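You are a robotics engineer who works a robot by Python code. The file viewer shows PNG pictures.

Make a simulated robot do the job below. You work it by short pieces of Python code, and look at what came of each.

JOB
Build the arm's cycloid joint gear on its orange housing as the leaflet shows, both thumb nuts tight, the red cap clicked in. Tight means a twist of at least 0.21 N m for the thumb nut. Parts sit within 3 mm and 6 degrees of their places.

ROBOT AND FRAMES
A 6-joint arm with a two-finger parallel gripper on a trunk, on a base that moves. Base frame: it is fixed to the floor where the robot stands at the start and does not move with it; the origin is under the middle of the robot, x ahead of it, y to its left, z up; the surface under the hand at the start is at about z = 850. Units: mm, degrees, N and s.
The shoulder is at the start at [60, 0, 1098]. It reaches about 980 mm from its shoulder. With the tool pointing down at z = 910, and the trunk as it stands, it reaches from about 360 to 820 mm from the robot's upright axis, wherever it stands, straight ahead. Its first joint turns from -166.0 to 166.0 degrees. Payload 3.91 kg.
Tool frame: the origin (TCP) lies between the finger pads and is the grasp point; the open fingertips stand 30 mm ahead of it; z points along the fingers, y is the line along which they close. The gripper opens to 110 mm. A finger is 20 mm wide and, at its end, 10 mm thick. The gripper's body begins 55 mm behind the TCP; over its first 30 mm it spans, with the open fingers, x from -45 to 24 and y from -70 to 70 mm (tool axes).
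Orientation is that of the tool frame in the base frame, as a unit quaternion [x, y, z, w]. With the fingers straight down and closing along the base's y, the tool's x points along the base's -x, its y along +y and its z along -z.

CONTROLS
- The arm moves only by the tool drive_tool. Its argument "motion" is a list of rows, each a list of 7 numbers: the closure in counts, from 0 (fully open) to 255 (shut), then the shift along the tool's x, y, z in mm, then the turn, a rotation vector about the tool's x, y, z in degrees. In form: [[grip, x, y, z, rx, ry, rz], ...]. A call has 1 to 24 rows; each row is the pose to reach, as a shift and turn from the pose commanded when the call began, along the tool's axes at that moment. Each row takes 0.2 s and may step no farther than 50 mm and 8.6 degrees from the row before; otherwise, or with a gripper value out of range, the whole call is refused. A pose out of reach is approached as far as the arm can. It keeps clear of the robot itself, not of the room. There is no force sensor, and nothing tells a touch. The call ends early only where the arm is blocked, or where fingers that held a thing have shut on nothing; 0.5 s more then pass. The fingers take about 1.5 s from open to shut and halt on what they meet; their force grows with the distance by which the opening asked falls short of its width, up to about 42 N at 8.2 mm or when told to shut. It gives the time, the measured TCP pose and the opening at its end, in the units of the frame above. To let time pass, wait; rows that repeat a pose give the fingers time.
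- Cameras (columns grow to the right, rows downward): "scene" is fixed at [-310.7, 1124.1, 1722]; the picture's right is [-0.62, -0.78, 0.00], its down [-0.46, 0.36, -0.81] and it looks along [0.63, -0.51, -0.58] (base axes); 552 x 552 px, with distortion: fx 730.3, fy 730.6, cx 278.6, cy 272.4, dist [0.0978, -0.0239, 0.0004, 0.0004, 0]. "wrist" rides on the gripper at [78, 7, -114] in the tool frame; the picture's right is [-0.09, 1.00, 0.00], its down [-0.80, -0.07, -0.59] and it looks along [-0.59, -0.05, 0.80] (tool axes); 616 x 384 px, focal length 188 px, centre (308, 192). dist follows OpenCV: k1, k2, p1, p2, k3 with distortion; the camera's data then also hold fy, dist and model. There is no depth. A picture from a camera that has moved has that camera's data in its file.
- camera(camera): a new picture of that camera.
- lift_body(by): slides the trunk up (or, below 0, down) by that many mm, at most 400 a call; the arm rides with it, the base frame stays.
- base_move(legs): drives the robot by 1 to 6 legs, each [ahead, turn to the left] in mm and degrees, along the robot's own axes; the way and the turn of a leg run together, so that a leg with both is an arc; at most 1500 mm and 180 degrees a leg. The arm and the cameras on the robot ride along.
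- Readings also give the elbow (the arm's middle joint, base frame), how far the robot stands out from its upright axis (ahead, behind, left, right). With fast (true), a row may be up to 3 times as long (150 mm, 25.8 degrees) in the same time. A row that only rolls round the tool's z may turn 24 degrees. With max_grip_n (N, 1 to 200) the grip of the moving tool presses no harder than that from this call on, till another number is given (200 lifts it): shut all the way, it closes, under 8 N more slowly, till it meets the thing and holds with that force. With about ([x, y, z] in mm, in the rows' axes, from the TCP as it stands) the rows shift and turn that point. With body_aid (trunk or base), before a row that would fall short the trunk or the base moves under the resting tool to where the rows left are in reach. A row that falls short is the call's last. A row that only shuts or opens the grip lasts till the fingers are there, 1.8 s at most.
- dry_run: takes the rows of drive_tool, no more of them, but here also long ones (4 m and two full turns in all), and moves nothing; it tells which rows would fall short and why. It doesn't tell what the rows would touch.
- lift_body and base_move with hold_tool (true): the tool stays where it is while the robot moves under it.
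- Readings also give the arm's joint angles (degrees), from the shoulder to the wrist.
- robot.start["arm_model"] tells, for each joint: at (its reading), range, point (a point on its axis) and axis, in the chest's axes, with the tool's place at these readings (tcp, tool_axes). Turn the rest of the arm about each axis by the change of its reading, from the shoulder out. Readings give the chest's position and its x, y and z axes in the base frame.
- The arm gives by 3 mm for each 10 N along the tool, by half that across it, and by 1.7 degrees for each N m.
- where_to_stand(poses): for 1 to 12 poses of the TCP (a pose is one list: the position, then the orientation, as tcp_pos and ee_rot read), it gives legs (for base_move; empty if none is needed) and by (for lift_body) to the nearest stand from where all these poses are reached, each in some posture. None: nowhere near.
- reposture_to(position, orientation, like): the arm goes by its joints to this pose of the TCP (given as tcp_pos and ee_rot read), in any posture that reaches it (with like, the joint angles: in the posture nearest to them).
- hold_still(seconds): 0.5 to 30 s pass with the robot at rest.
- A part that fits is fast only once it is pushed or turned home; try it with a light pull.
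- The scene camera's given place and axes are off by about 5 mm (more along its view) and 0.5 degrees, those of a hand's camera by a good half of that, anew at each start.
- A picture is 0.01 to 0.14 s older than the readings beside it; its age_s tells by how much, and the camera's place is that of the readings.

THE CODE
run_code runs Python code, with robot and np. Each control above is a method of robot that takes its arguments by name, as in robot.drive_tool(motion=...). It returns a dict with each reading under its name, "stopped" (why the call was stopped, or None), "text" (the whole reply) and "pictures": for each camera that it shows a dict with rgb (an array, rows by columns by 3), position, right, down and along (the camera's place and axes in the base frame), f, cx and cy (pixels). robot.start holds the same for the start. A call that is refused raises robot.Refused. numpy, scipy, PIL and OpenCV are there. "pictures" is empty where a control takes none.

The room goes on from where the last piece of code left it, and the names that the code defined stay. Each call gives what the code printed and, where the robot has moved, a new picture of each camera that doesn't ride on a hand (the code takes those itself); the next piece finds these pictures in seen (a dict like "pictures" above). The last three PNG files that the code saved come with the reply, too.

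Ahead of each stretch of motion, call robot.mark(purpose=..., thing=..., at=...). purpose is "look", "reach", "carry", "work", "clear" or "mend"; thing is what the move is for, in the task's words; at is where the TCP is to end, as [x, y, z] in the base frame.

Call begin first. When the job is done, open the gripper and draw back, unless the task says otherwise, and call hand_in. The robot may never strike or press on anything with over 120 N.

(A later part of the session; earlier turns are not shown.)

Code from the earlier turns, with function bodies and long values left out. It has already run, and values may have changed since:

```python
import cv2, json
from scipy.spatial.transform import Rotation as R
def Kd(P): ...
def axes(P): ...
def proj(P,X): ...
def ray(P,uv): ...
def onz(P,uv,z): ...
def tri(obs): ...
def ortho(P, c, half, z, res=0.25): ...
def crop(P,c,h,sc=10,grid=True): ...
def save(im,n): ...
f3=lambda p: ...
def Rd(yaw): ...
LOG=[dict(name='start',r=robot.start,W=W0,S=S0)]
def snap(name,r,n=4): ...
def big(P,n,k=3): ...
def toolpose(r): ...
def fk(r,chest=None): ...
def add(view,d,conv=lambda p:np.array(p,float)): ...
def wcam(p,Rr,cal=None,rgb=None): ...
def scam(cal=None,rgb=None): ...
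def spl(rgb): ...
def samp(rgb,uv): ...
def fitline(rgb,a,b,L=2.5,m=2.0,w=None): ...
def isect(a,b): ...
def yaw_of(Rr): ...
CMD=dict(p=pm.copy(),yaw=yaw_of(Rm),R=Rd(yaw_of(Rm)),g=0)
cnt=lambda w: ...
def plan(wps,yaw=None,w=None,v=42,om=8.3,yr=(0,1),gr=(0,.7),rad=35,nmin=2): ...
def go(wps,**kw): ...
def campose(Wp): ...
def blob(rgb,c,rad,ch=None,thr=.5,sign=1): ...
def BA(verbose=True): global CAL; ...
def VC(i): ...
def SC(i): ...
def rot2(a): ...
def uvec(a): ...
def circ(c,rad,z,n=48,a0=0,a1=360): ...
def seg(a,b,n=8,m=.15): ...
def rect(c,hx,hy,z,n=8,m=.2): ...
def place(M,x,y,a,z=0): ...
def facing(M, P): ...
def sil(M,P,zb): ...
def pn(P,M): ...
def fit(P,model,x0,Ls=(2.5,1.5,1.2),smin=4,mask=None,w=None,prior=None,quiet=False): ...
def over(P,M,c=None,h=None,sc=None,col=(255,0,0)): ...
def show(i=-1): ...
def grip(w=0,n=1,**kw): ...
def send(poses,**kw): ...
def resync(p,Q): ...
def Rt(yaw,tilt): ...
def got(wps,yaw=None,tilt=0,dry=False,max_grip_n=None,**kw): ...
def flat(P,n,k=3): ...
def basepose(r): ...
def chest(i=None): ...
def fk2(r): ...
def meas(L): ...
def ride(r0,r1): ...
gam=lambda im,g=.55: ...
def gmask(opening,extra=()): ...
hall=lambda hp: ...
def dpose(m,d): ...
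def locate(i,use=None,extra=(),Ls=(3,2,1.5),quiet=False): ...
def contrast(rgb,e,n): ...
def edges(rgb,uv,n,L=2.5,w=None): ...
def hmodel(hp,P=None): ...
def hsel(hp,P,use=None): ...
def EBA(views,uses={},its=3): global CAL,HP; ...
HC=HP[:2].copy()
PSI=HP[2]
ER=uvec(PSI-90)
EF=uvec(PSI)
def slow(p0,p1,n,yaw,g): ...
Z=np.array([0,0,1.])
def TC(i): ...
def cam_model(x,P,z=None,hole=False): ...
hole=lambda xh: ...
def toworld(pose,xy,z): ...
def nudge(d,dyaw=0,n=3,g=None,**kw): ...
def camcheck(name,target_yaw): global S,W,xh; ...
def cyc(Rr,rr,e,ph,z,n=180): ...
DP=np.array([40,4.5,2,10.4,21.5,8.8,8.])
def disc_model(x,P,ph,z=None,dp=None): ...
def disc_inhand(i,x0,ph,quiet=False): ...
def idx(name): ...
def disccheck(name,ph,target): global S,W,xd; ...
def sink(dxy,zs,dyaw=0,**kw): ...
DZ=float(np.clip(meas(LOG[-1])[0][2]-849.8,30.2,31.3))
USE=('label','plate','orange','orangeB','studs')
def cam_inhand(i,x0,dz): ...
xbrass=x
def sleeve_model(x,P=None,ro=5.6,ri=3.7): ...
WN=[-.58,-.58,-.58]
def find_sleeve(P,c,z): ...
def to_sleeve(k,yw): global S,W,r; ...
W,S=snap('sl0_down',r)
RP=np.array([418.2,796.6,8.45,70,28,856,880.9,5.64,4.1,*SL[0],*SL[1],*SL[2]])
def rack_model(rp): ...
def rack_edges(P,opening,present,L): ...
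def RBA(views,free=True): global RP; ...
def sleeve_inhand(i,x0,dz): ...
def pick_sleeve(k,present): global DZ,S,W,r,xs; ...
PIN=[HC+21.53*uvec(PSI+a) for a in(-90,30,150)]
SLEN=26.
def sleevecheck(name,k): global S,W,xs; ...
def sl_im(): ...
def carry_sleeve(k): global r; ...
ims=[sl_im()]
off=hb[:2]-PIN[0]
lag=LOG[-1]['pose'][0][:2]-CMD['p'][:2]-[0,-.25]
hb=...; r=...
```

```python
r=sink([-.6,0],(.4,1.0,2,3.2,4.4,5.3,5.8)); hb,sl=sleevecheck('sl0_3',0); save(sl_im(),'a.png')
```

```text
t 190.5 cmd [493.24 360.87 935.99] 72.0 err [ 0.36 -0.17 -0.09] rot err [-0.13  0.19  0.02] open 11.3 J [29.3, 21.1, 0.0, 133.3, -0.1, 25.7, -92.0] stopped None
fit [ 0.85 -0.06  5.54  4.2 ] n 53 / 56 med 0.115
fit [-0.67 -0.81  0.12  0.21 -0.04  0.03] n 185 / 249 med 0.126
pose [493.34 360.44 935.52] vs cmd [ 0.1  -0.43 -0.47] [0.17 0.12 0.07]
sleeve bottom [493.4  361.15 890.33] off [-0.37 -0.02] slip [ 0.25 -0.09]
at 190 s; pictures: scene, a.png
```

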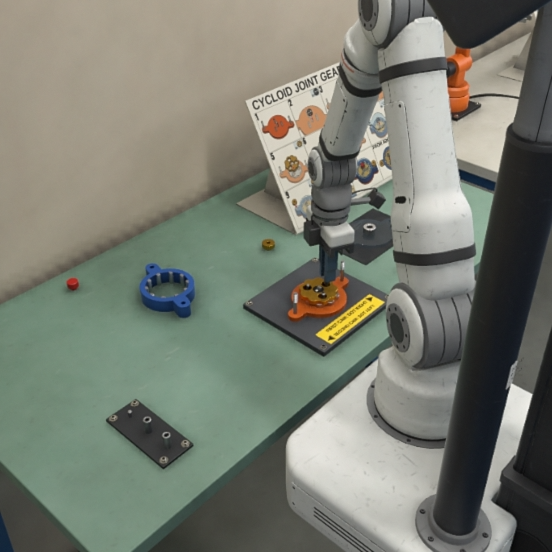

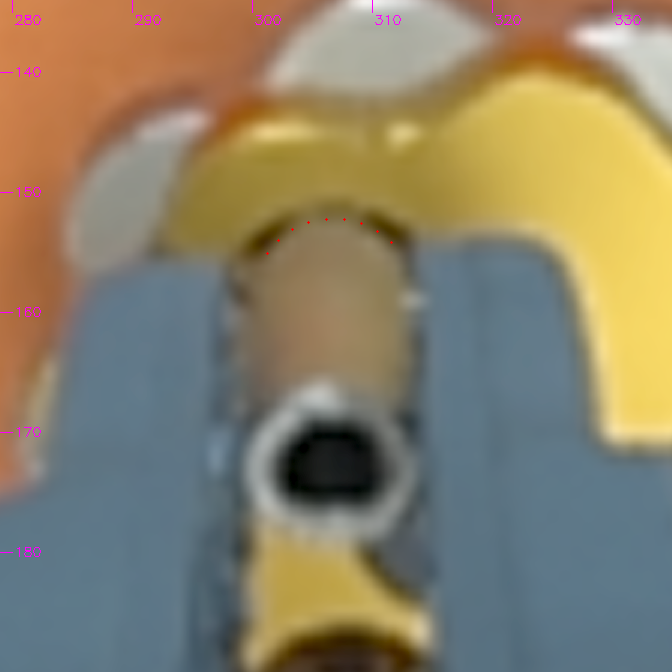

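```python
def finish_sleeve(k,dxy):
    global r,W,S
    D=CMD['p'][2]-920.7
    r=sink(dxy,D*np.array([.06,.16,.3,.46,.6,.72,.85,.95,1])); hb,sl=sleevecheck('sl%d_4'%k,k); ims=[sl_im()]
    if sl<.8 and LOG[-1]['pose'][0][2]<922.8:
        robot.mark(purpose='clear',thing='sleeve %d'%(k+1),at=[*CMD['p'][:2],950])
        r=grip(17); W,S=snap('sl%d_rel'%k,r); locate(-1,use=USE); P=VC(-1)
        x=fit(P,lambda x:sleeve_model(x,None,5.6,4.15),[*PIN[k],897.2],w=WN,prior=[.3,.3,5]); ims.append(gam(over(P,sleeve_model(x,None,5.6,4.15),c=(307,162),h=28,sc=12),.7))
    return ims
save(np.hstack(finish_sleeve(0,[.3,0])),'b.png')
```

```text
t 192.7 cmd [493.54 360.87 920.7 ] 72.0 err [-1.14  2.13  0.1 ] rot err [-0.13  0.19  0.02] open 11.3 J [29.2, 23.3, 0.0, 133.5, -0.2, 23.3, -91.8] stopped None
fit [ 0.77 -0.08  5.54  4.2 ] n 56 / 56 med 0.163
fit [ 0.23 -1.37  0.27  0.14 -0.04  0.05] n 178 / 253 med 0.146
pose [493.48 361.06 921.01] vs cmd [-0.05  0.19  0.31] [0.07 0.07 0.06]
sleeve bottom [493.59 361.7  875.82] off [-0.18  0.52] slip [ 0.17 -0.11]
t 193.3 cmd [493.54 360.87 920.7 ] 72.0 err [-1.04  2.23 -0.2 ] rot err [-0.13  0.19  0.02] open 16.4 J [29.2, 23.3, 0.0, 133.5, -0.2, 23.3, -91.7] stopped None
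fit [ 0.2  -1.37  0.16  0.14 -0.05  0.09] n 177 / 253 med 0.138
pose [493.57 361.08 920.7 ] vs cmd [0.03 0.21 0.  ] [0.07 0.06 0.07]
fit [493.66 361.23 897.17] n 56 / 56 med 0.143
at 193 s; pictures: scene, b.png
```

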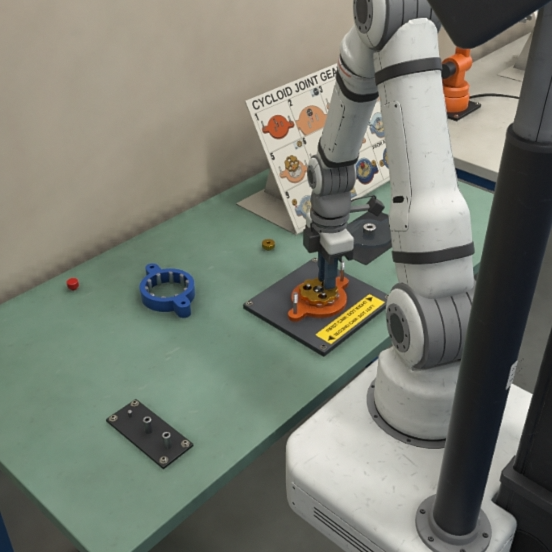

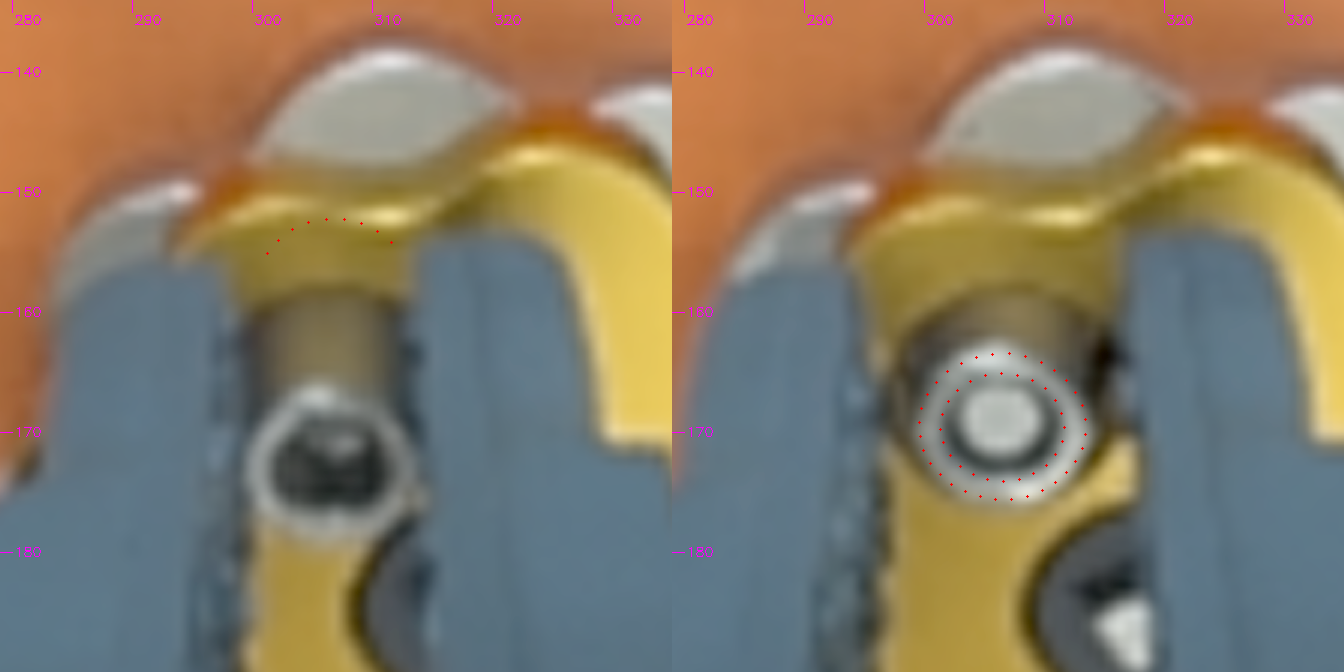

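```python
def reach_sleeve(k,yw,present):
    global r,W,S
    t=RP[9+2*k:11+2*k]-[.5,.2]
    robot.mark(purpose='reach',thing='sleeve %d'%(k+1),at=[*t,900])
    ps=plan([(*CMD['p'][:2],972),(*t,966),(*t,912)],yaw=yw,w=24,yr=(.12,.85),gr=(.12,.5),rad=30,v=42)
    ps+=slow(ps[-1][0],(*t,899.4),5,yw,cnt(19)); r=send(ps,max_grip_n=6)
    W,S=snap('sl%d_down'%k,r); RBA([(len(LOG)-1,present)],False)
    e=rot2(-CMD['yaw'])@(RP[9+2*k:11+2*k]-LOG[-1]['pose'][0][:2]); print('sleeve in hand frame',e); return e
e=reach_sleeve(1,PSI+30,[0,1,1])
assert abs(e[1])<1.3
ims=pick_sleeve(1,[0,0,1]); x1=xs.copy()
hb,sl=carry_sleeve(1); ims.append(cv2.resize(sl_im(),(528,528))); save(np.hstack(ims),'a.png')
```

```text
t 197.8 cmd [417.85 796.88 899.4 ] 38.45 err [-0.15  1.32  1.4 ] rot err [0.07 0.15 0.2 ] open 19.8 J [-39.0, 29.3, 0.0, 126.9, 0.2, 23.8, 9.4] stopped None
 0.11441270520983024
[[-0.49 -0.15 -0.34 -0.04  0.    0.03]]
sleeve in hand frame [ 0.62 -0.81]
t 198.7 cmd [417.85 796.88 899.4 ] 38.45 err [-0.75  0.02  0.8 ] rot err [0.07 0.15 0.2 ] open 11.5 J [-39.0, 29.3, 0.0, 126.8, 0.2, 24.0, 9.5] stopped None
 0.07843491740733906
[[ 0.19  0.21 -0.05  0.04  0.02  0.04]]
DZ 19.629499106984554 expected [ 0.42 -0.7 ]
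fit [0.05 0.01 5.81 3.83] n 52 / 56 med 0.218
t 200.2 cmd [417.85 796.88 923.4 ] 38.45 err [-1.25  1.22  1.1 ] rot err [0.   0.   0.09] open 11.6 J [-39.1, 26.1, 0.0, 126.6, -0.1, 27.4, 9.9] stopped None
fit [0.07 0.03 5.82 3.91] n 49 / 56 med 0.22
t 204.6 cmd [507.43 395.79 944.63] 38.45 err [ 0.37 -0.59  0.37] rot err [0.   0.   0.09] open 11.6 J [23.5, 19.9, 0.0, 132.6, -0.3, 27.5, -52.6] stopped None
fit [-0.39  0.06  5.65  4.26] n 41 / 56 med 0.114
fit [-0.38 -0.7   0.55  0.01 -0.02 -0.07] n 189 / 261 med 0.092
pose [507.31 395.59 946.03] vs cmd [-0.12 -0.2   1.41] [-0.08  0.01  0.08]
sleeve bottom [507.34 395.59 900.41] off [-0.13 -0.26] slip [-0.46  0.03]
at 205 s; pictures: scene, a.png
```

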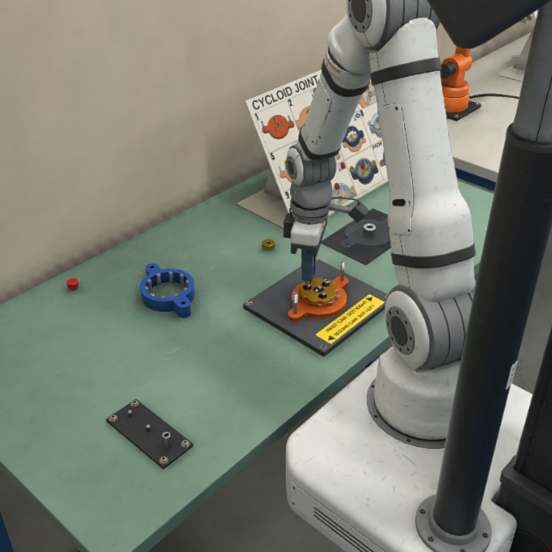

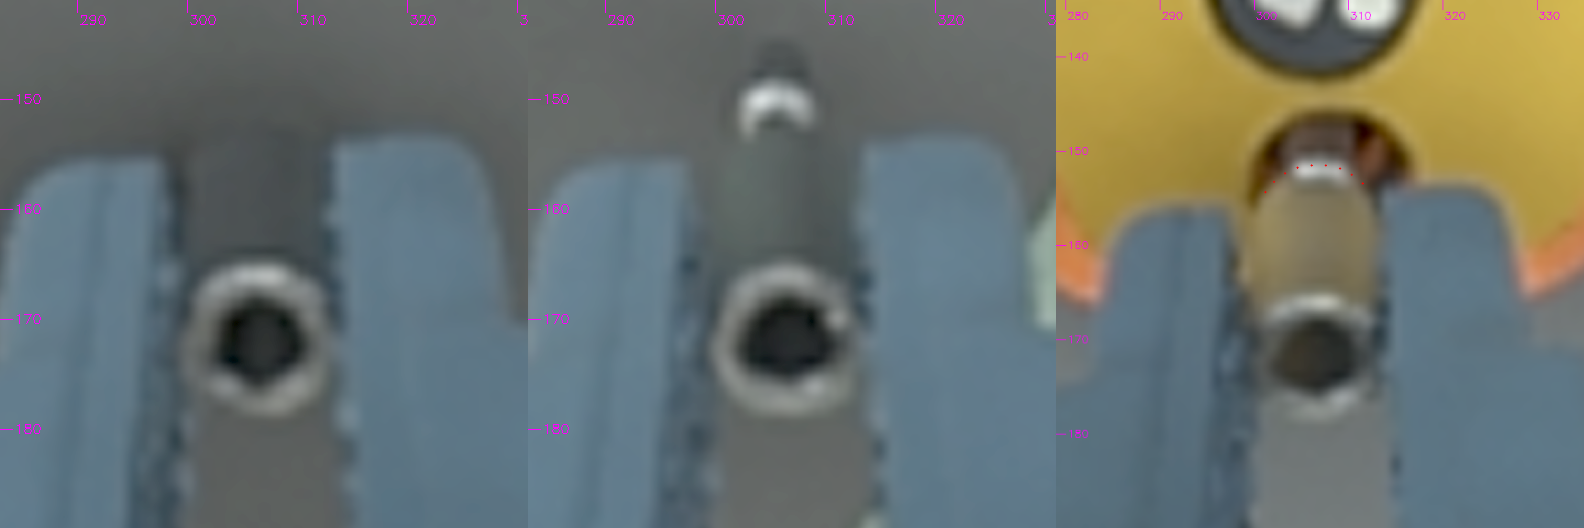

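```python
r=sink([-.1,0],(1,2.2,3.4,4.6,5.8,7,7.8)); hb,sl=sleevecheck('sl1_3',1); ims=[sl_im()]
if sl<.75 and hb[2]<893: ims+=finish_sleeve(1,-.5*(hb[:2]-PIN[1]))
save(np.hstack(ims),'b.png')
```

```text
t 206.4 cmd [507.33 395.79 936.83] 38.45 err [ 1.47  0.41 -2.13] rot err [-0.15  0.07  0.09] open 11.5 J [23.3, 21.3, 0.0, 132.8, -0.6, 25.9, -52.1] stopped None
fit [-0.16  0.04  5.7   4.15] n 47 / 56 med 0.153
fit [-1.   -0.46  1.08  0.08 -0.01 -0.08] n 190 / 264 med 0.106
pose [507.19 396.23 936.24] vs cmd [-0.14  0.44 -0.59] [-0.16  0.06  0.04]
sleeve bottom [507.18 396.17 890.61] off [-0.29  0.31] slip [-0.23  0.01]
t 208.4 cmd [507.48 395.63 920.7 ] 38.45 err [-0.88  0.27  0.7 ] rot err [0.   0.   0.09] open 11.4 J [23.5, 23.4, 0.0, 133.1, -0.4, 23.6, -52.6] stopped None
fit [-0.31  0.09  5.62  4.27] n 42 / 56 med 0.118
fit [ 0.01 -0.46  0.69  0.04 -0.08 -0.03] n 175 / 260 med 0.114
pose [507.06 395.21 921.94] vs cmd [-0.42 -0.42  1.24] [-0.06 -0.02  0.09]
sleeve bottom [507.11 395.23 876.31] off [-0.36 -0.62] slip [-0.38  0.06]
t 209.2 cmd [507.48 395.63 920.7 ] 38.45 err [-0.88  0.27  0.5 ] rot err [0.   0.   0.09] open 16.7 J [23.5, 23.4, 0.0, 133.1, -0.4, 23.5, -52.5] stopped None
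fit [-0.02 -0.41  0.53  0.03 -0.03 -0.01] n 176 / 260 med 0.098
pose [507.17 395.25 921.66] vs cmd [-0.31 -0.38  0.96] [-0.08  0.01  0.08]
fit [506.52 395.61 897.69] n 56 / 56 med 0.108
at 209 s; pictures: scene
```

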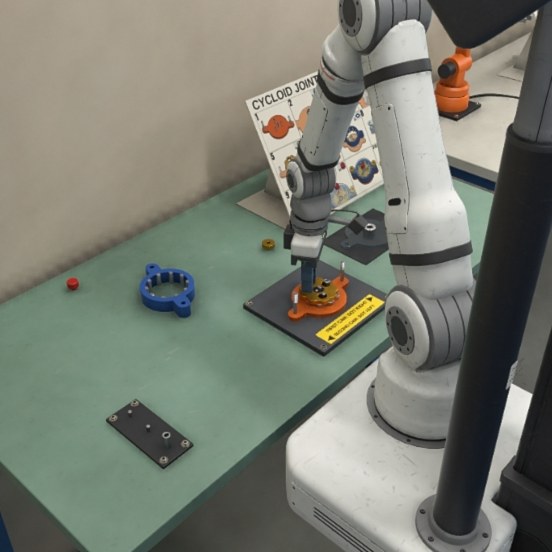

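View /workdir/runs/start0/b.png

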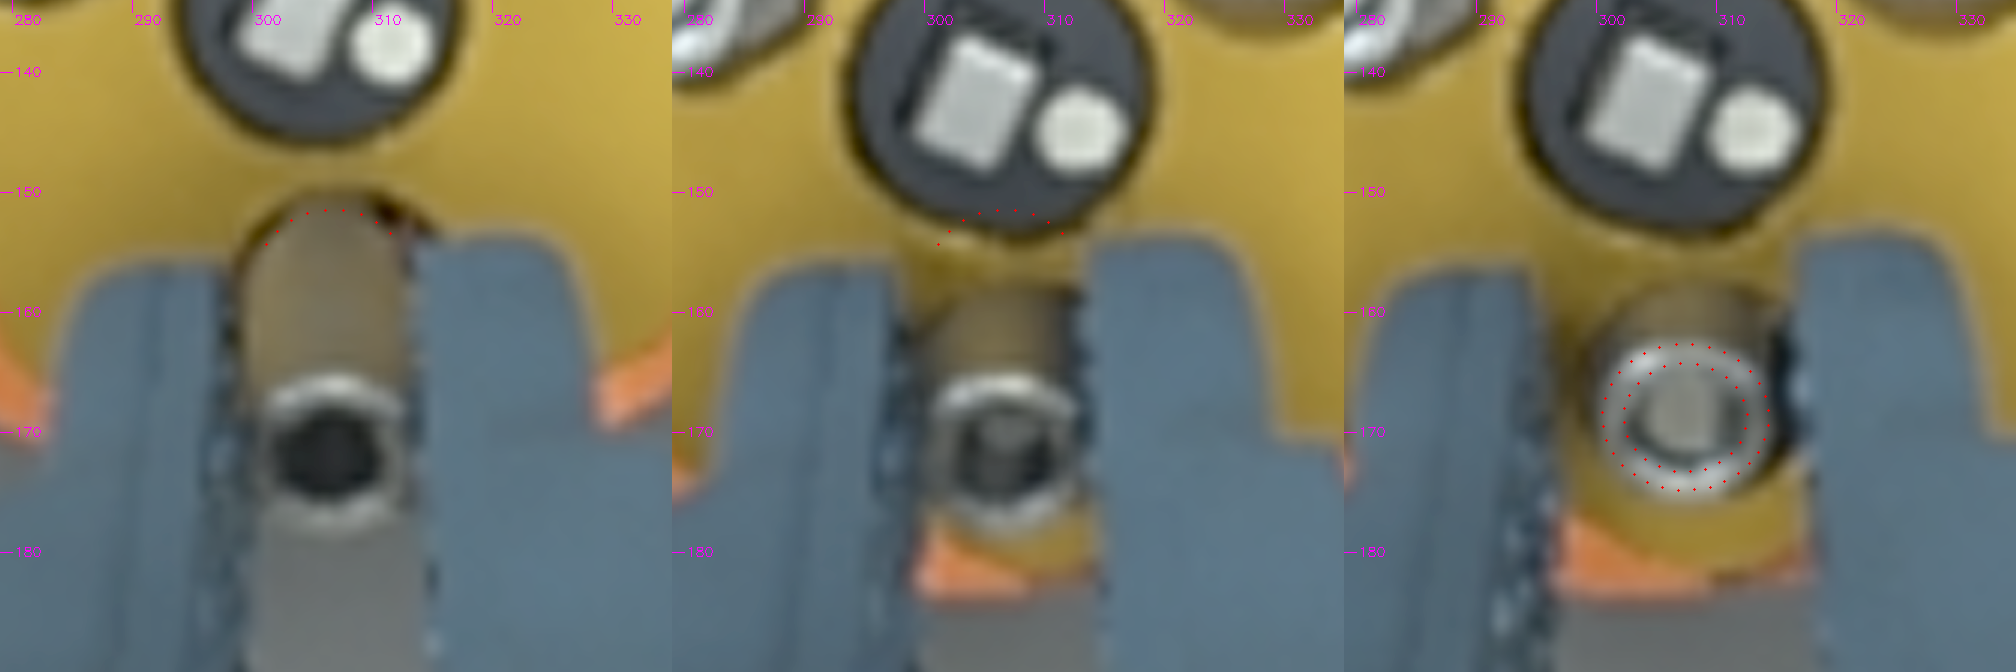

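```python
_n=[0]
def out(*ims):
    h=max(i.shape[0] for i in ims); _n[0]+=1
    save(np.hstack([cv2.resize(i,(int(i.shape[1]*h/i.shape[0]),h),interpolation=cv2.INTER_CUBIC) for i in ims]),'p%03d.png'%_n[0])
e=reach_sleeve(2,0,[0,0,1])
assert abs(e[1])<1.3
ims=pick_sleeve(2,[0,0,0])
hb,sl=carry_sleeve(2); out(*ims,sl_im())
```

```text
t 213.2 cmd [373.17 790.14 899.4 ] 0 err [-0.07  0.86  0.1 ] rot err [-0.11 -0.11  0.  ] open 18.7 J [-43.5, 26.8, 0.0, 132.7, -0.5, 20.5, 53.3] stopped None
 0.10416067120996386
[[-0.42  0.26  0.18 -0.02  0.04 -0.  ]]
sleeve in hand frame [ 0.93 -0.64]
t 214.2 cmd [373.17 790.14 899.4 ] 0 err [0.13 1.06 0.6 ] rot err [-0.11 -0.11  0.  ] open 11.2 J [-43.5, 26.8, 0.0, 132.6, -0.5, 20.6, 53.3] stopped None
 0.033328592410589775
[[-0.5  -0.2  -0.36  0.    0.   -0.01]]
DZ 19.32541762582366 expected [ 0.6 -0.7]
fit [0.09 0.04 5.77 4.01] n 53 / 56 med 0.168
t 215.9 cmd [373.17 790.14 923.4 ] 0.0 err [-1.07  3.26 -0.1 ] rot err [-0.23 -0.11  0.  ] open 11.2 J [-43.7, 23.5, 0.0, 132.3, -0.4, 24.3, 53.3] stopped None
fit [0.11 0.14 5.81 3.94] n 54 / 56 med 0.215
t 220.3 cmd [470.47 390.23 944.33] 0.0 err [-0.37 -0.23  0.87] rot err [0. 0. 0.] open 11.2 J [26.1, 16.9, 0.0, 138.4, 0.2, 24.8, -17.1] stopped None
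fit [0.46 0.1  5.56 3.94] n 51 / 56 med 0.167
fit [ 0.4  -0.26  0.25 -0.05  0.04 -0.05] n 196 / 245 med 0.112
pose [470.23 390.09 945.11] vs cmd [-0.25 -0.14  0.78] [ 0.03  0.07 -0.08]
sleeve bottom [470.28 390.25 899.78] off [-0.31 -0.12] slip [ 0.35 -0.05]
at 220 s; pictures: scene
```

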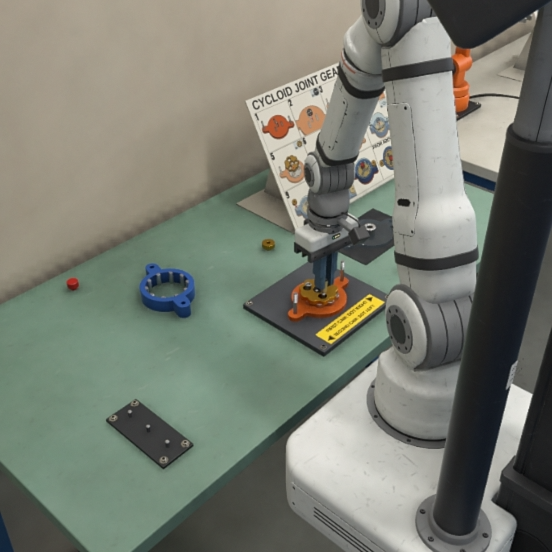

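```python
def out(*ims):
    h=max(i.shape[0] for i in ims); _n[0]+=1
    im=np.hstack([cv2.resize(i,(int(i.shape[1]*h/i.shape[0]),h),interpolation=cv2.INTER_CUBIC) for i in ims])
    if im.shape[1]>1900: im=cv2.resize(im,(1900,int(h*1900/im.shape[1])),interpolation=cv2.INTER_AREA)
    save(im,'p%03d.png'%_n[0])
xs[:2]=[.4,.05]
r=sink([-.05,.1],(1,2.2,3.4,4.6,5.8,7,7.8)); hb,sl=sleevecheck('sl2_3',2); ims=[sl_im()]
if sl<.75 and hb[2]<893: ims+=finish_sleeve(2,-.5*(hb[:2]-PIN[2]))
out(*ims)
for nm in('sl0_over','sl1_over','sl2_over','sl2_rel'):
    i=idx(nm); P=VC(i); x=fit(P,lambda x:disc_model(x,P,0,z=x[3])[:180],xbrass,mask=gmask(LOG[i]['r']['opening'],[proj(TC(i),circ((0,0),8,-45)[:,:3])])); print(nm,x[:2]-HC+2*ER,x[2]-PSI+90)
out(ortho(VC(idx('sl2_over')),HC,55,889,.12),ortho(VC(1),(697,589),90,876.6,.2))
```

```text
t 222.2 cmd [470.42 390.33 936.53] 0.0 err [-0.72 -1.53  0.17] rot err [ 0.   -0.11  0.  ] open 11.2 J [26.1, 18.1, 0.0, 138.7, 0.3, 23.1, -17.2] stopped None
fit [0.45 0.07 5.71 3.88] n 50 / 56 med 0.167
fit [-0.02  0.2   0.02 -0.05  0.17 -0.1 ] n 197 / 246 med 0.145
pose [469.88 390.34 936.72] vs cmd [-0.54  0.01  0.2 ] [-0.    0.07 -0.09]
sleeve bottom [470.22 390.39 891.4 ] off [-0.36  0.01] slip [0.05 0.02]
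t 224.0 cmd [470.6  390.32 920.7 ] 0.0 err [-0.1   0.18  0.9 ] rot err [0. 0. 0.] open 11.3 J [26.1, 20.5, 0.0, 138.8, 0.3, 20.7, -17.1] stopped None
fit [0.39 0.03 5.84 3.98] n 55 / 56 med 0.175
fit [-0.24 -0.06  0.21 -0.09  0.06 -0.08] n 190 / 258 med 0.135
pose [470.38 390.38 922.05] vs cmd [-0.23  0.06  1.35] [-0.03  0.05 -0.11]
sleeve bottom [470.73 390.41 876.72] off [0.15 0.03] slip [-0.01 -0.02]
t 224.6 cmd [470.6  390.32 920.7 ] 0.0 err [-0.    0.18  0.8 ] rot err [0. 0. 0.] open 17.3 J [26.0, 20.6, 0.0, 138.8, 0.2, 20.7, -17.0] stopped None
fit [-0.09 -0.21  0.37 -0.11  0.05 -0.09] n 188 / 258 med 0.145
pose [470.52 390.45 921.89] vs cmd [-0.09  0.12  1.19] [-0.05  0.08 -0.09]
fit [470.51 390.67 896.48] n 56 / 56 med 0.136
fit [491.59 383.57 -81.87 882.95] n 93 / 180 med 0.124
sl0_over [ 1.28 -0.88] -0.3212575253046879
fit [491.62 384.53 -81.49 880.13] n 134 / 180 med 0.196
sl1_over [1.31 0.09] 0.06338268188129348
fit [491.42 384.23 -80.76 881.04] n 90 / 180 med 0.227
sl2_over [ 1.11 -0.22] 0.7905095521433907
fit [491.07 384.43 -80.22 880.92] n 48 / 180 med 0.221
sl2_rel [ 0.76 -0.01] 1.3322209427141445
at 225 s; pictures: scene, p002.png, p003.png
```

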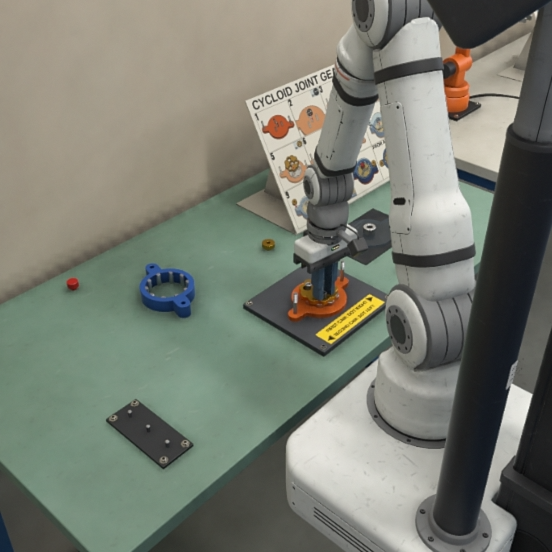

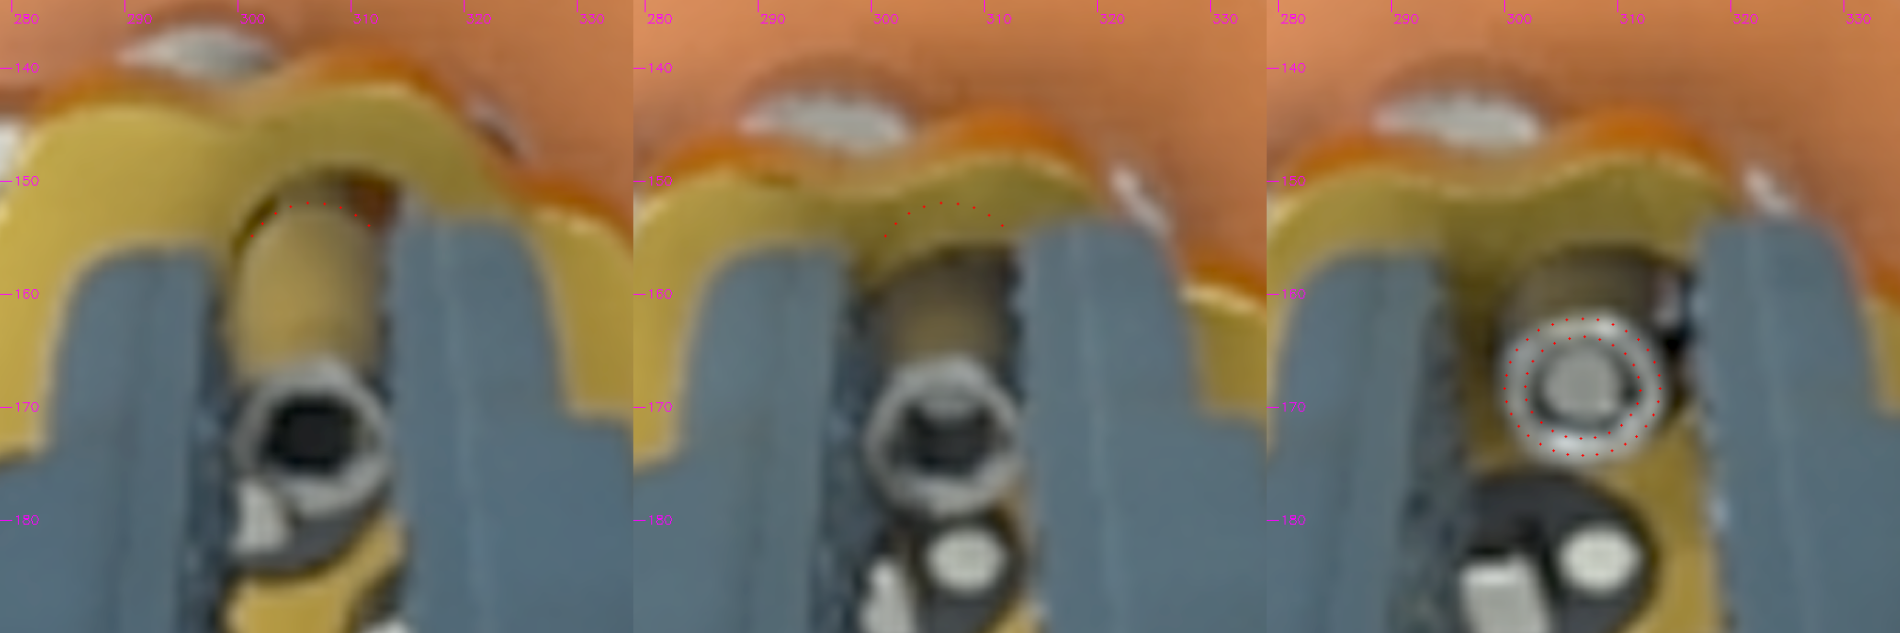

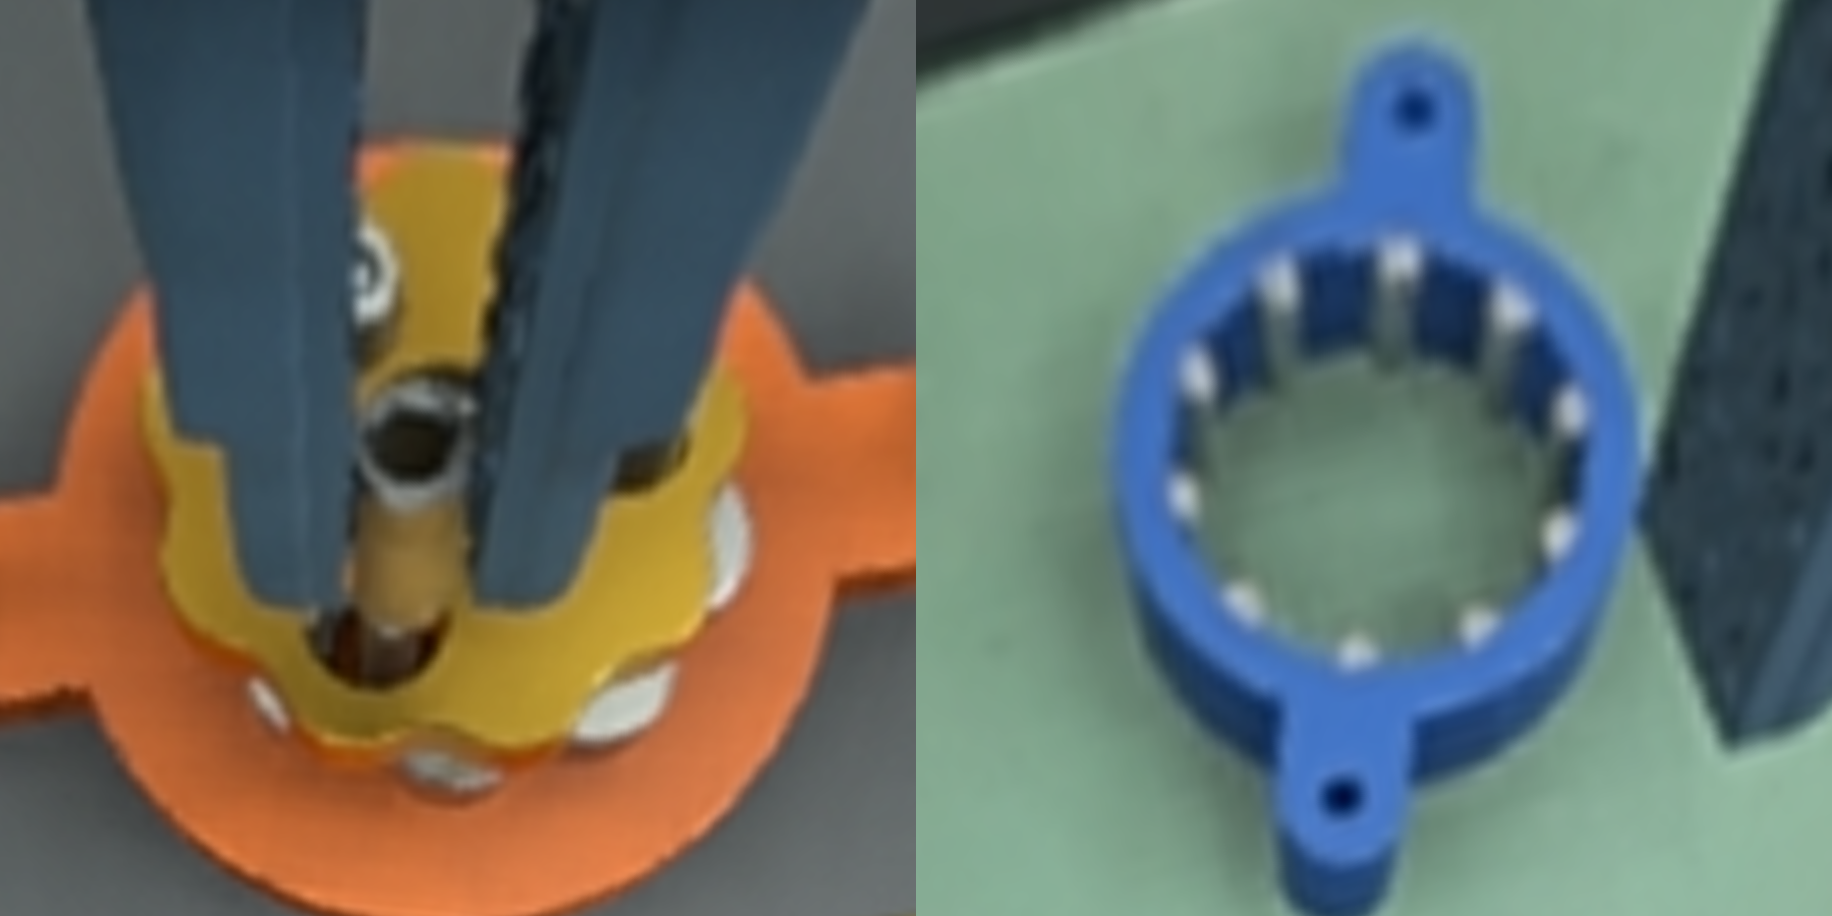

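```python
robot.mark(purpose='reach',thing='blue ring',at=[695,589,890])
r=go([(*CMD['p'][:2],965),(505,395,972)],w=110,gr=(.2,.45),rad=25,v=20)
W,S=snap('stack',r); locate(-1,use=USE); P=VC(-1)
xbrass=fit(P,lambda x:disc_model(x,P,0,z=x[3])[:212],xbrass,mask=gmask(r['opening'])); print('brass',xbrass[:2]-HC+2*ER,xbrass[2]-PSI+90)
out(over(P,np.vstack([disc_model(xbrass,P,0,z=xbrass[3]),disc_model([*(HC+2*ER),PSI-90],P,20,z=872)[:180]]),h=42,sc=12))
r=go([(695,589,965),(695,589,925)],yaw=-5.8,w=110,gr=(0,.01),rad=30,v=38)
W,S=snap('ring_hover',r); show(); big(W,'w.png')
```

```text
t 226.3 cmd [505. 395. 972.] 0.0 err [-0.4 -2.2  0.5] rot err [-0.11 -0.11  0.  ] open 110.1 J [24.1, 16.1, 0.0, 132.2, 0.1, 31.6, -14.9] stopped None
fit [-0.08 -0.37 -0.03  0.03 -0.05 -0.05] n 213 / 252 med 0.121
pose [504.4  393.05 972.22] vs cmd [-0.6  -1.95  0.22] [ 0.01 -0.12 -0.09]
fit [491.72 384.12 -81.57 879.41] n 209 / 212 med 0.186
brass [ 1.41 -0.33] -0.022921096400210672
t 228.8 cmd [695. 589. 925.] -5.8 err [-1.2  1.7  0.8] rot err [-0.01 -0.11  0.18] open 110.1 J [-1.2, 40.0, 0.0, 98.1, 0.0, 41.8, 15.9] stopped None
tcp [-1.2  1.7  0.8] cam [ 0.3  2.3 -0.8] fk [0.71 1.63 0.99]
at 229 s; pictures: scene, p004.png, w.png
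```

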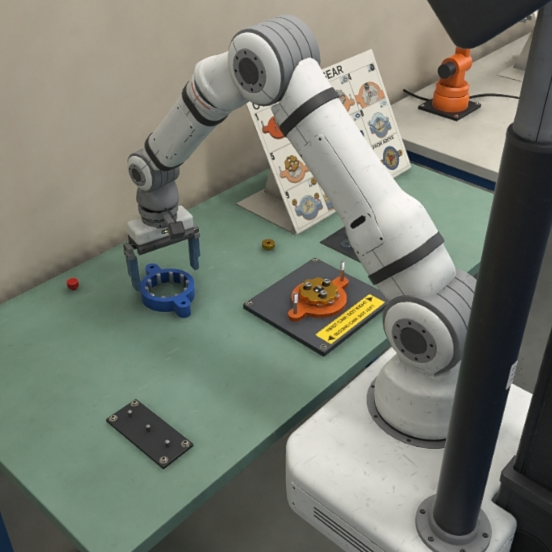

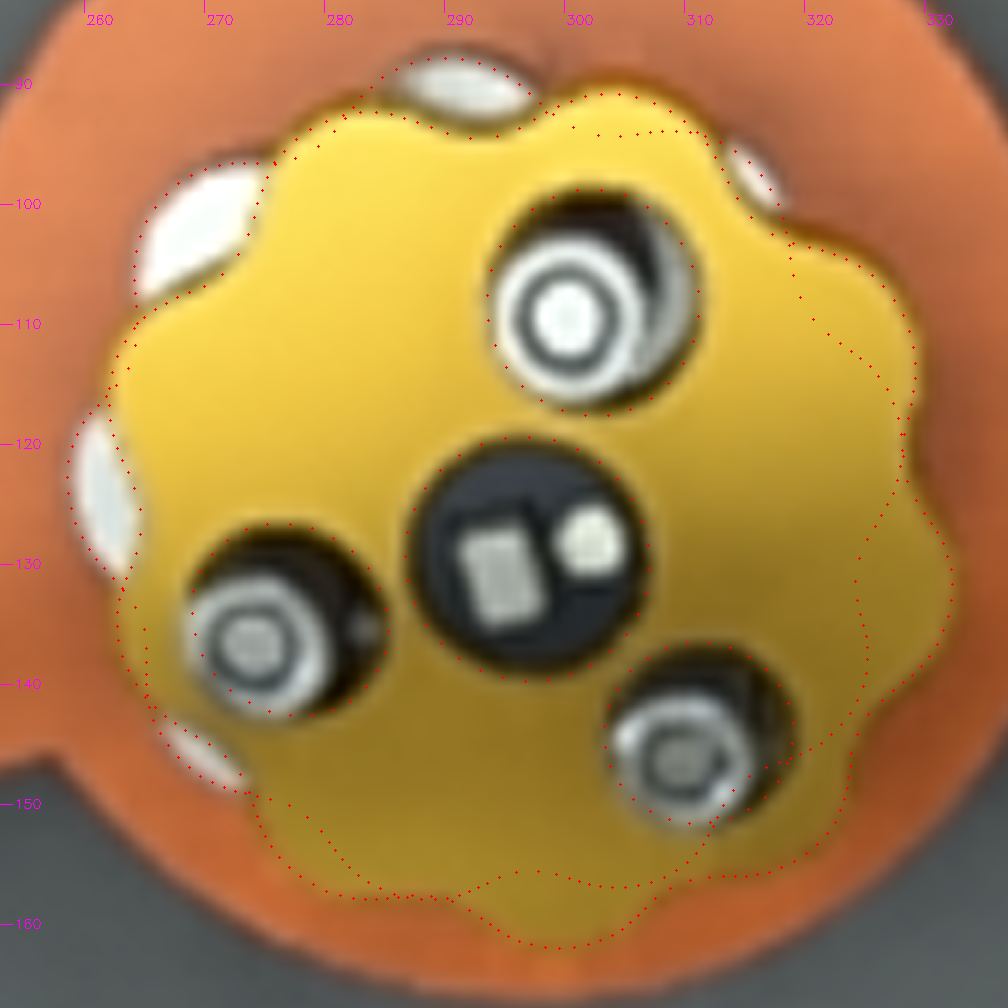

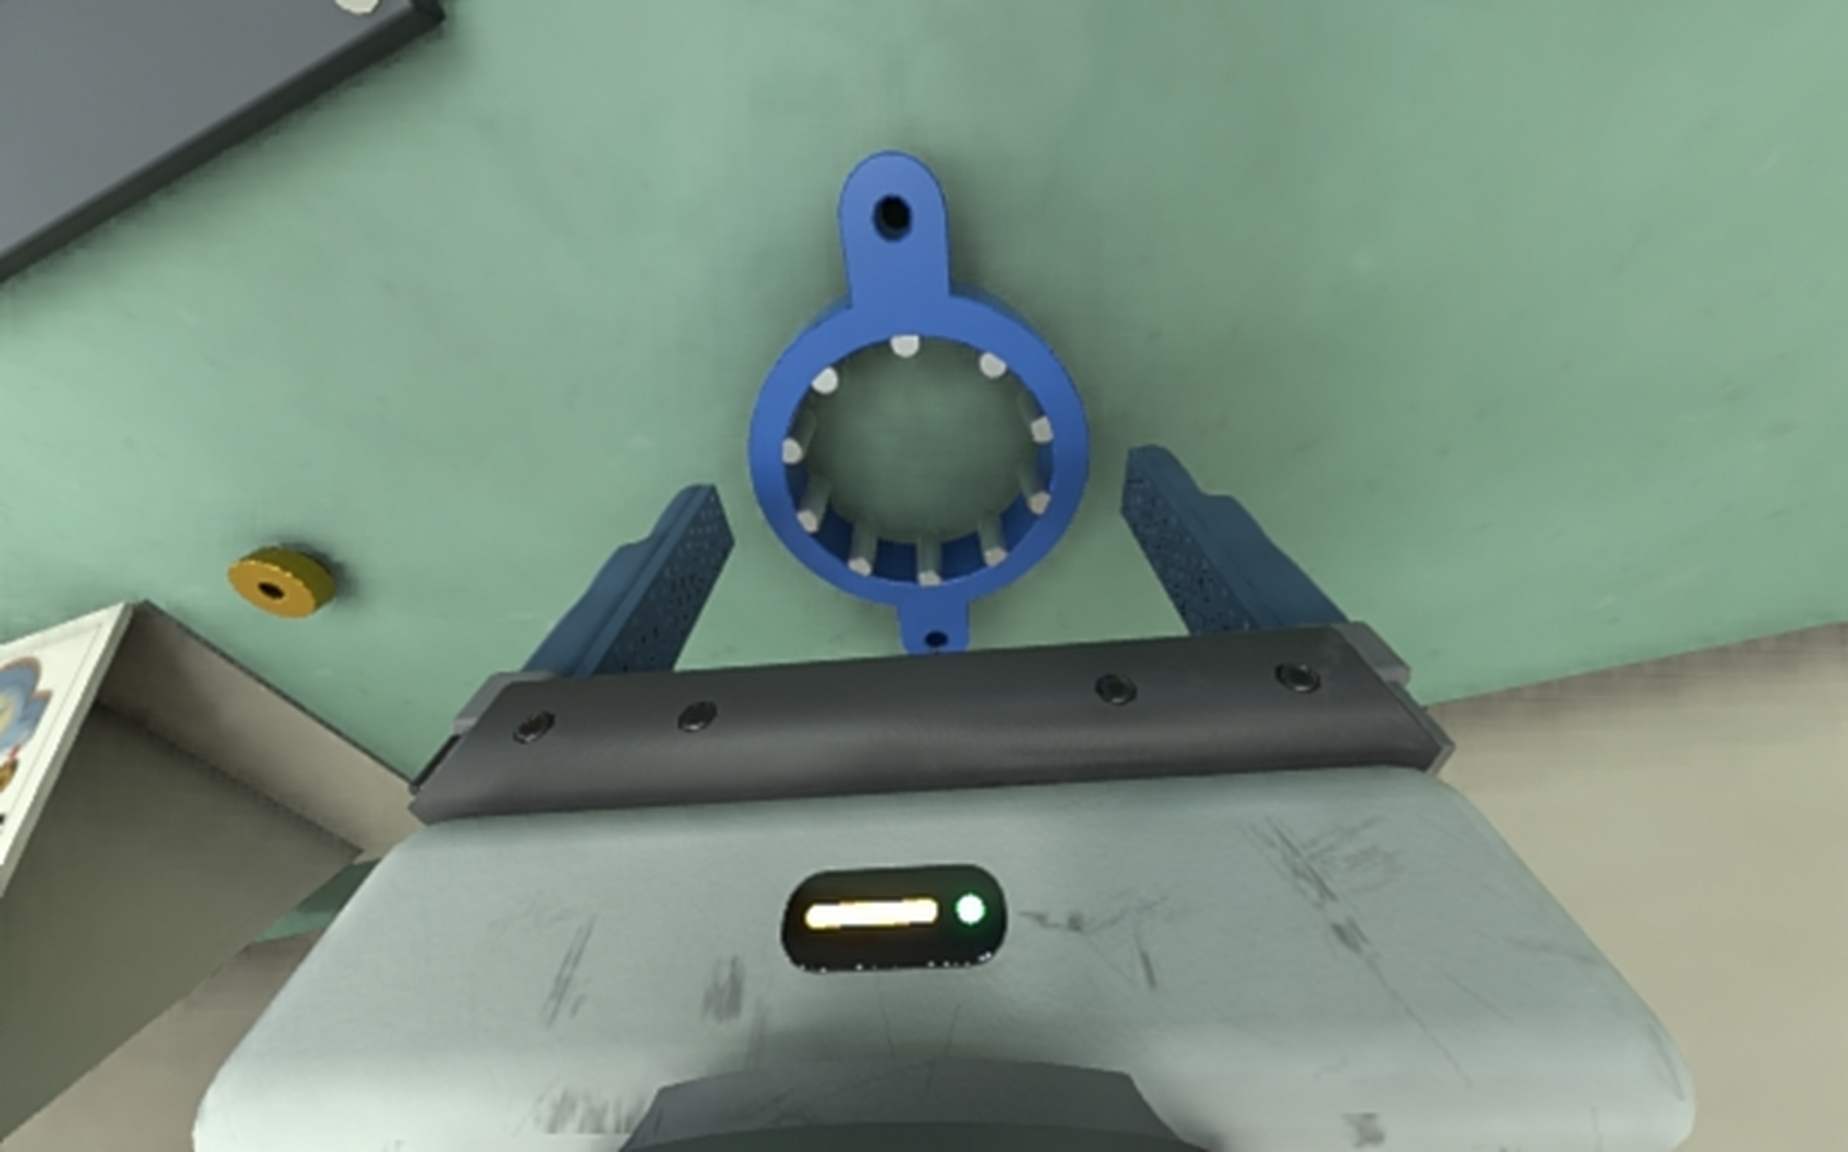

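```python
GP=np.array([51.8,12.8,4.3,42,40,4.])  # Ro, Re, hole, inner wall, pin circle, pin radius
def ring_local(gp):
    o=[circ((0,0),gp[0],0,40,20,160),circ((0,0),gp[0],0,40,200,340),circ((68,0),gp[1],0,14,-90,90),circ((-68,0),gp[1],0,14,90,270)]
    o+=[seg((s*52,-s*gp[1],0),(s*68,-s*gp[1],0),6) for s in(1,-1)]+[seg((s*68,s*gp[1],0),(s*52,s*gp[1],0),6) for s in(1,-1)]
    o+=[circ((s*68,0),gp[2],0,20) for s in(1,-1)]
    o+=[circ((0,0),gp[3],0,4,36*k+9,36*k+27) for k in range(10)]
    o+=[circ(gp[4]*uvec(36*k),gp[5],-.3,7,36*k+95,36*k+265) for k in range(10)]
    return np.vstack(o)
P=VC(-1); h=onz(P,f3([(892,218),(935,638)]),879); c=h.mean(0); a=np.degrees(np.arctan2(*(h[1]-h[0])[[1,0]])); print(h,np.linalg.norm(h[1]-h[0]))
x=fit(P,lambda x:place(ring_local(x[4:]),x[0],x[1],x[2],x[3]),[c[0],c[1],a,879,*GP],mask=gmask(110)); GP=x[4:]; xr=x[:4]
out(over(P,place(ring_local(GP),*xr),c=(305,135),h=(70,90),sc=8))
def clearance(ring,disc,ph):
    C=place(cyc(DP[0],DP[1],DP[2],ph,0,1440),*disc[:3])[:,:2]
    return np.array([np.linalg.norm(C-(ring[:2]+GP[4]*uvec(ring[2]+36*k)),axis=1).min()-GP[5] for k in range(10)])
bb=np.r_[HC-2*ER+[1.25,-.25],PSI-90]; ss=np.r_[HC+2*ER+[0,.1],PSI-90+.1]
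for d in (0,.3,.6): print(d,clearance(np.r_[HC+d*EF,PSI-90],bb,0),clearance(np.r_[HC+d*EF,PSI-90],ss,20).min())
```

```text
[[630.23 596.74 879.  ]
 [762.5  582.92 879.  ]] 132.99807726278166
fit [697.71 589.58  -5.9  876.68  51.76  12.67   4.66  41.3   39.79   3.55] n 243 / 282 med 0.142
0 [0.93 0.47 0.15 0.08 0.46 1.5  2.6  2.44 2.   1.47] 1.2112131915551414
0.3 [0.91 0.58 0.37 0.38 0.73 1.6  2.34 2.15 1.76 1.33] 1.0768552977699137
0.6 [0.9  0.69 0.6  0.67 1.   1.68 2.07 1.85 1.52 1.19] 0.7833136522650062
at 229 s; pictures: p005.png
```

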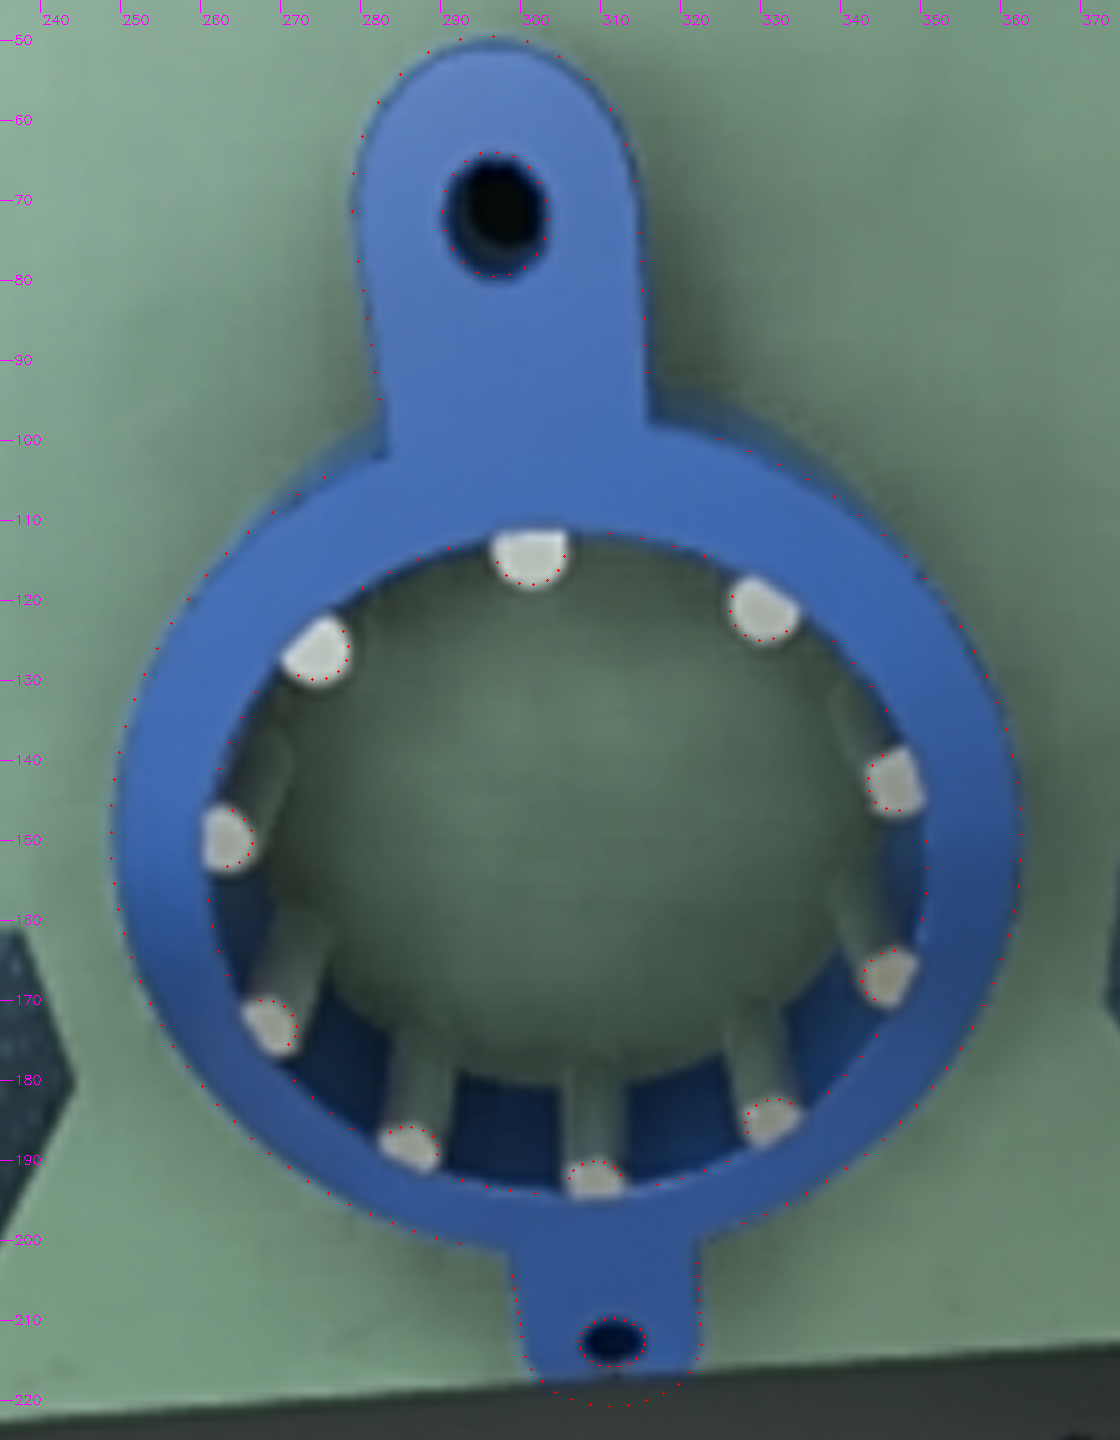

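```python
t=xr[:2]-[0,.6]
ps=plan([(*t,914),(*t,886)],yaw=xr[2],v=5.5,rad=8,yr=(0,.3))
r=send(ps,max_grip_n=16)
def ring_inhand(i,x0):
    P=TC(i); M0=ring_local(GP)
    def model(x):
        M=place(M0,0,0,x[2]); Q=R.from_rotvec(np.radians([x[4],x[5],0]))
        return np.c_[Q.apply(M[:,:3])+[x[0],x[1],x[3]],Q.apply(M[:,3:])]
    keep=np.r_[~facing(model(x0)[:132],P),np.ones(len(M0)-132,bool)]; M0=M0[keep]
    x=fit(P,model,x0,mask=gmask(LOG[i]['r']['opening']),smin=8); return x,model(x)
r=grip(0,max_grip_n=16); W,S=snap('ring_grip',r); show(); xg,M=ring_inhand(-1,[0,0,0,-9.5,0,0]); x0=xg.copy()
assert 100<r['opening']<106
robot.mark(purpose='carry',thing='blue ring',at=[*HC,908])
r=nudge([0,0,9],n=3); W,S=snap('ring_lift',r); xg,M=ring_inhand(-1,xg)
out(over(TC(-1),M,c=(305,135),h=(90,95),sc=6))
```

```text
t 231.2 cmd [697.71 588.98 886.  ] -5.9 err [ 0.69 -0.78  1.2 ] rot err [ 0.22 -0.13 -0.29] open 110.1 J [-0.9, 44.1, 0.0, 98.0, 0.0, 37.8, 16.2] stopped None
t 232.1 cmd [697.71 588.98 886.  ] -5.9 err [-0.81  0.02  1.  ] rot err [ 0.11 -0.12 -0.29] open 104.0 J [-1.0, 44.0, 0.0, 98.0, -0.1, 37.9, 16.4] stopped None
tcp [-0.81  0.02  1.  ] cam [0.61 0.87 1.7 ] fk [-0.14 -0.26  1.07]
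fit [  0.33  -0.05   0.15 -10.59  -0.21   0.12] n 162 / 267 med 0.206
t 233.2 cmd [697.71 588.98 895.  ] -5.9 err [0.39 0.72 0.9 ] rot err [ 0.22 -0.13 -0.29] open 103.6 J [-1.0, 43.1, 0.0, 97.9, 0.0, 38.9, 16.2] stopped None
fit [  0.28  -0.04   0.19 -10.48  -0.13   0.19] n 164 / 267 med 0.208
at 233 s; pictures: scene, p006.png
```

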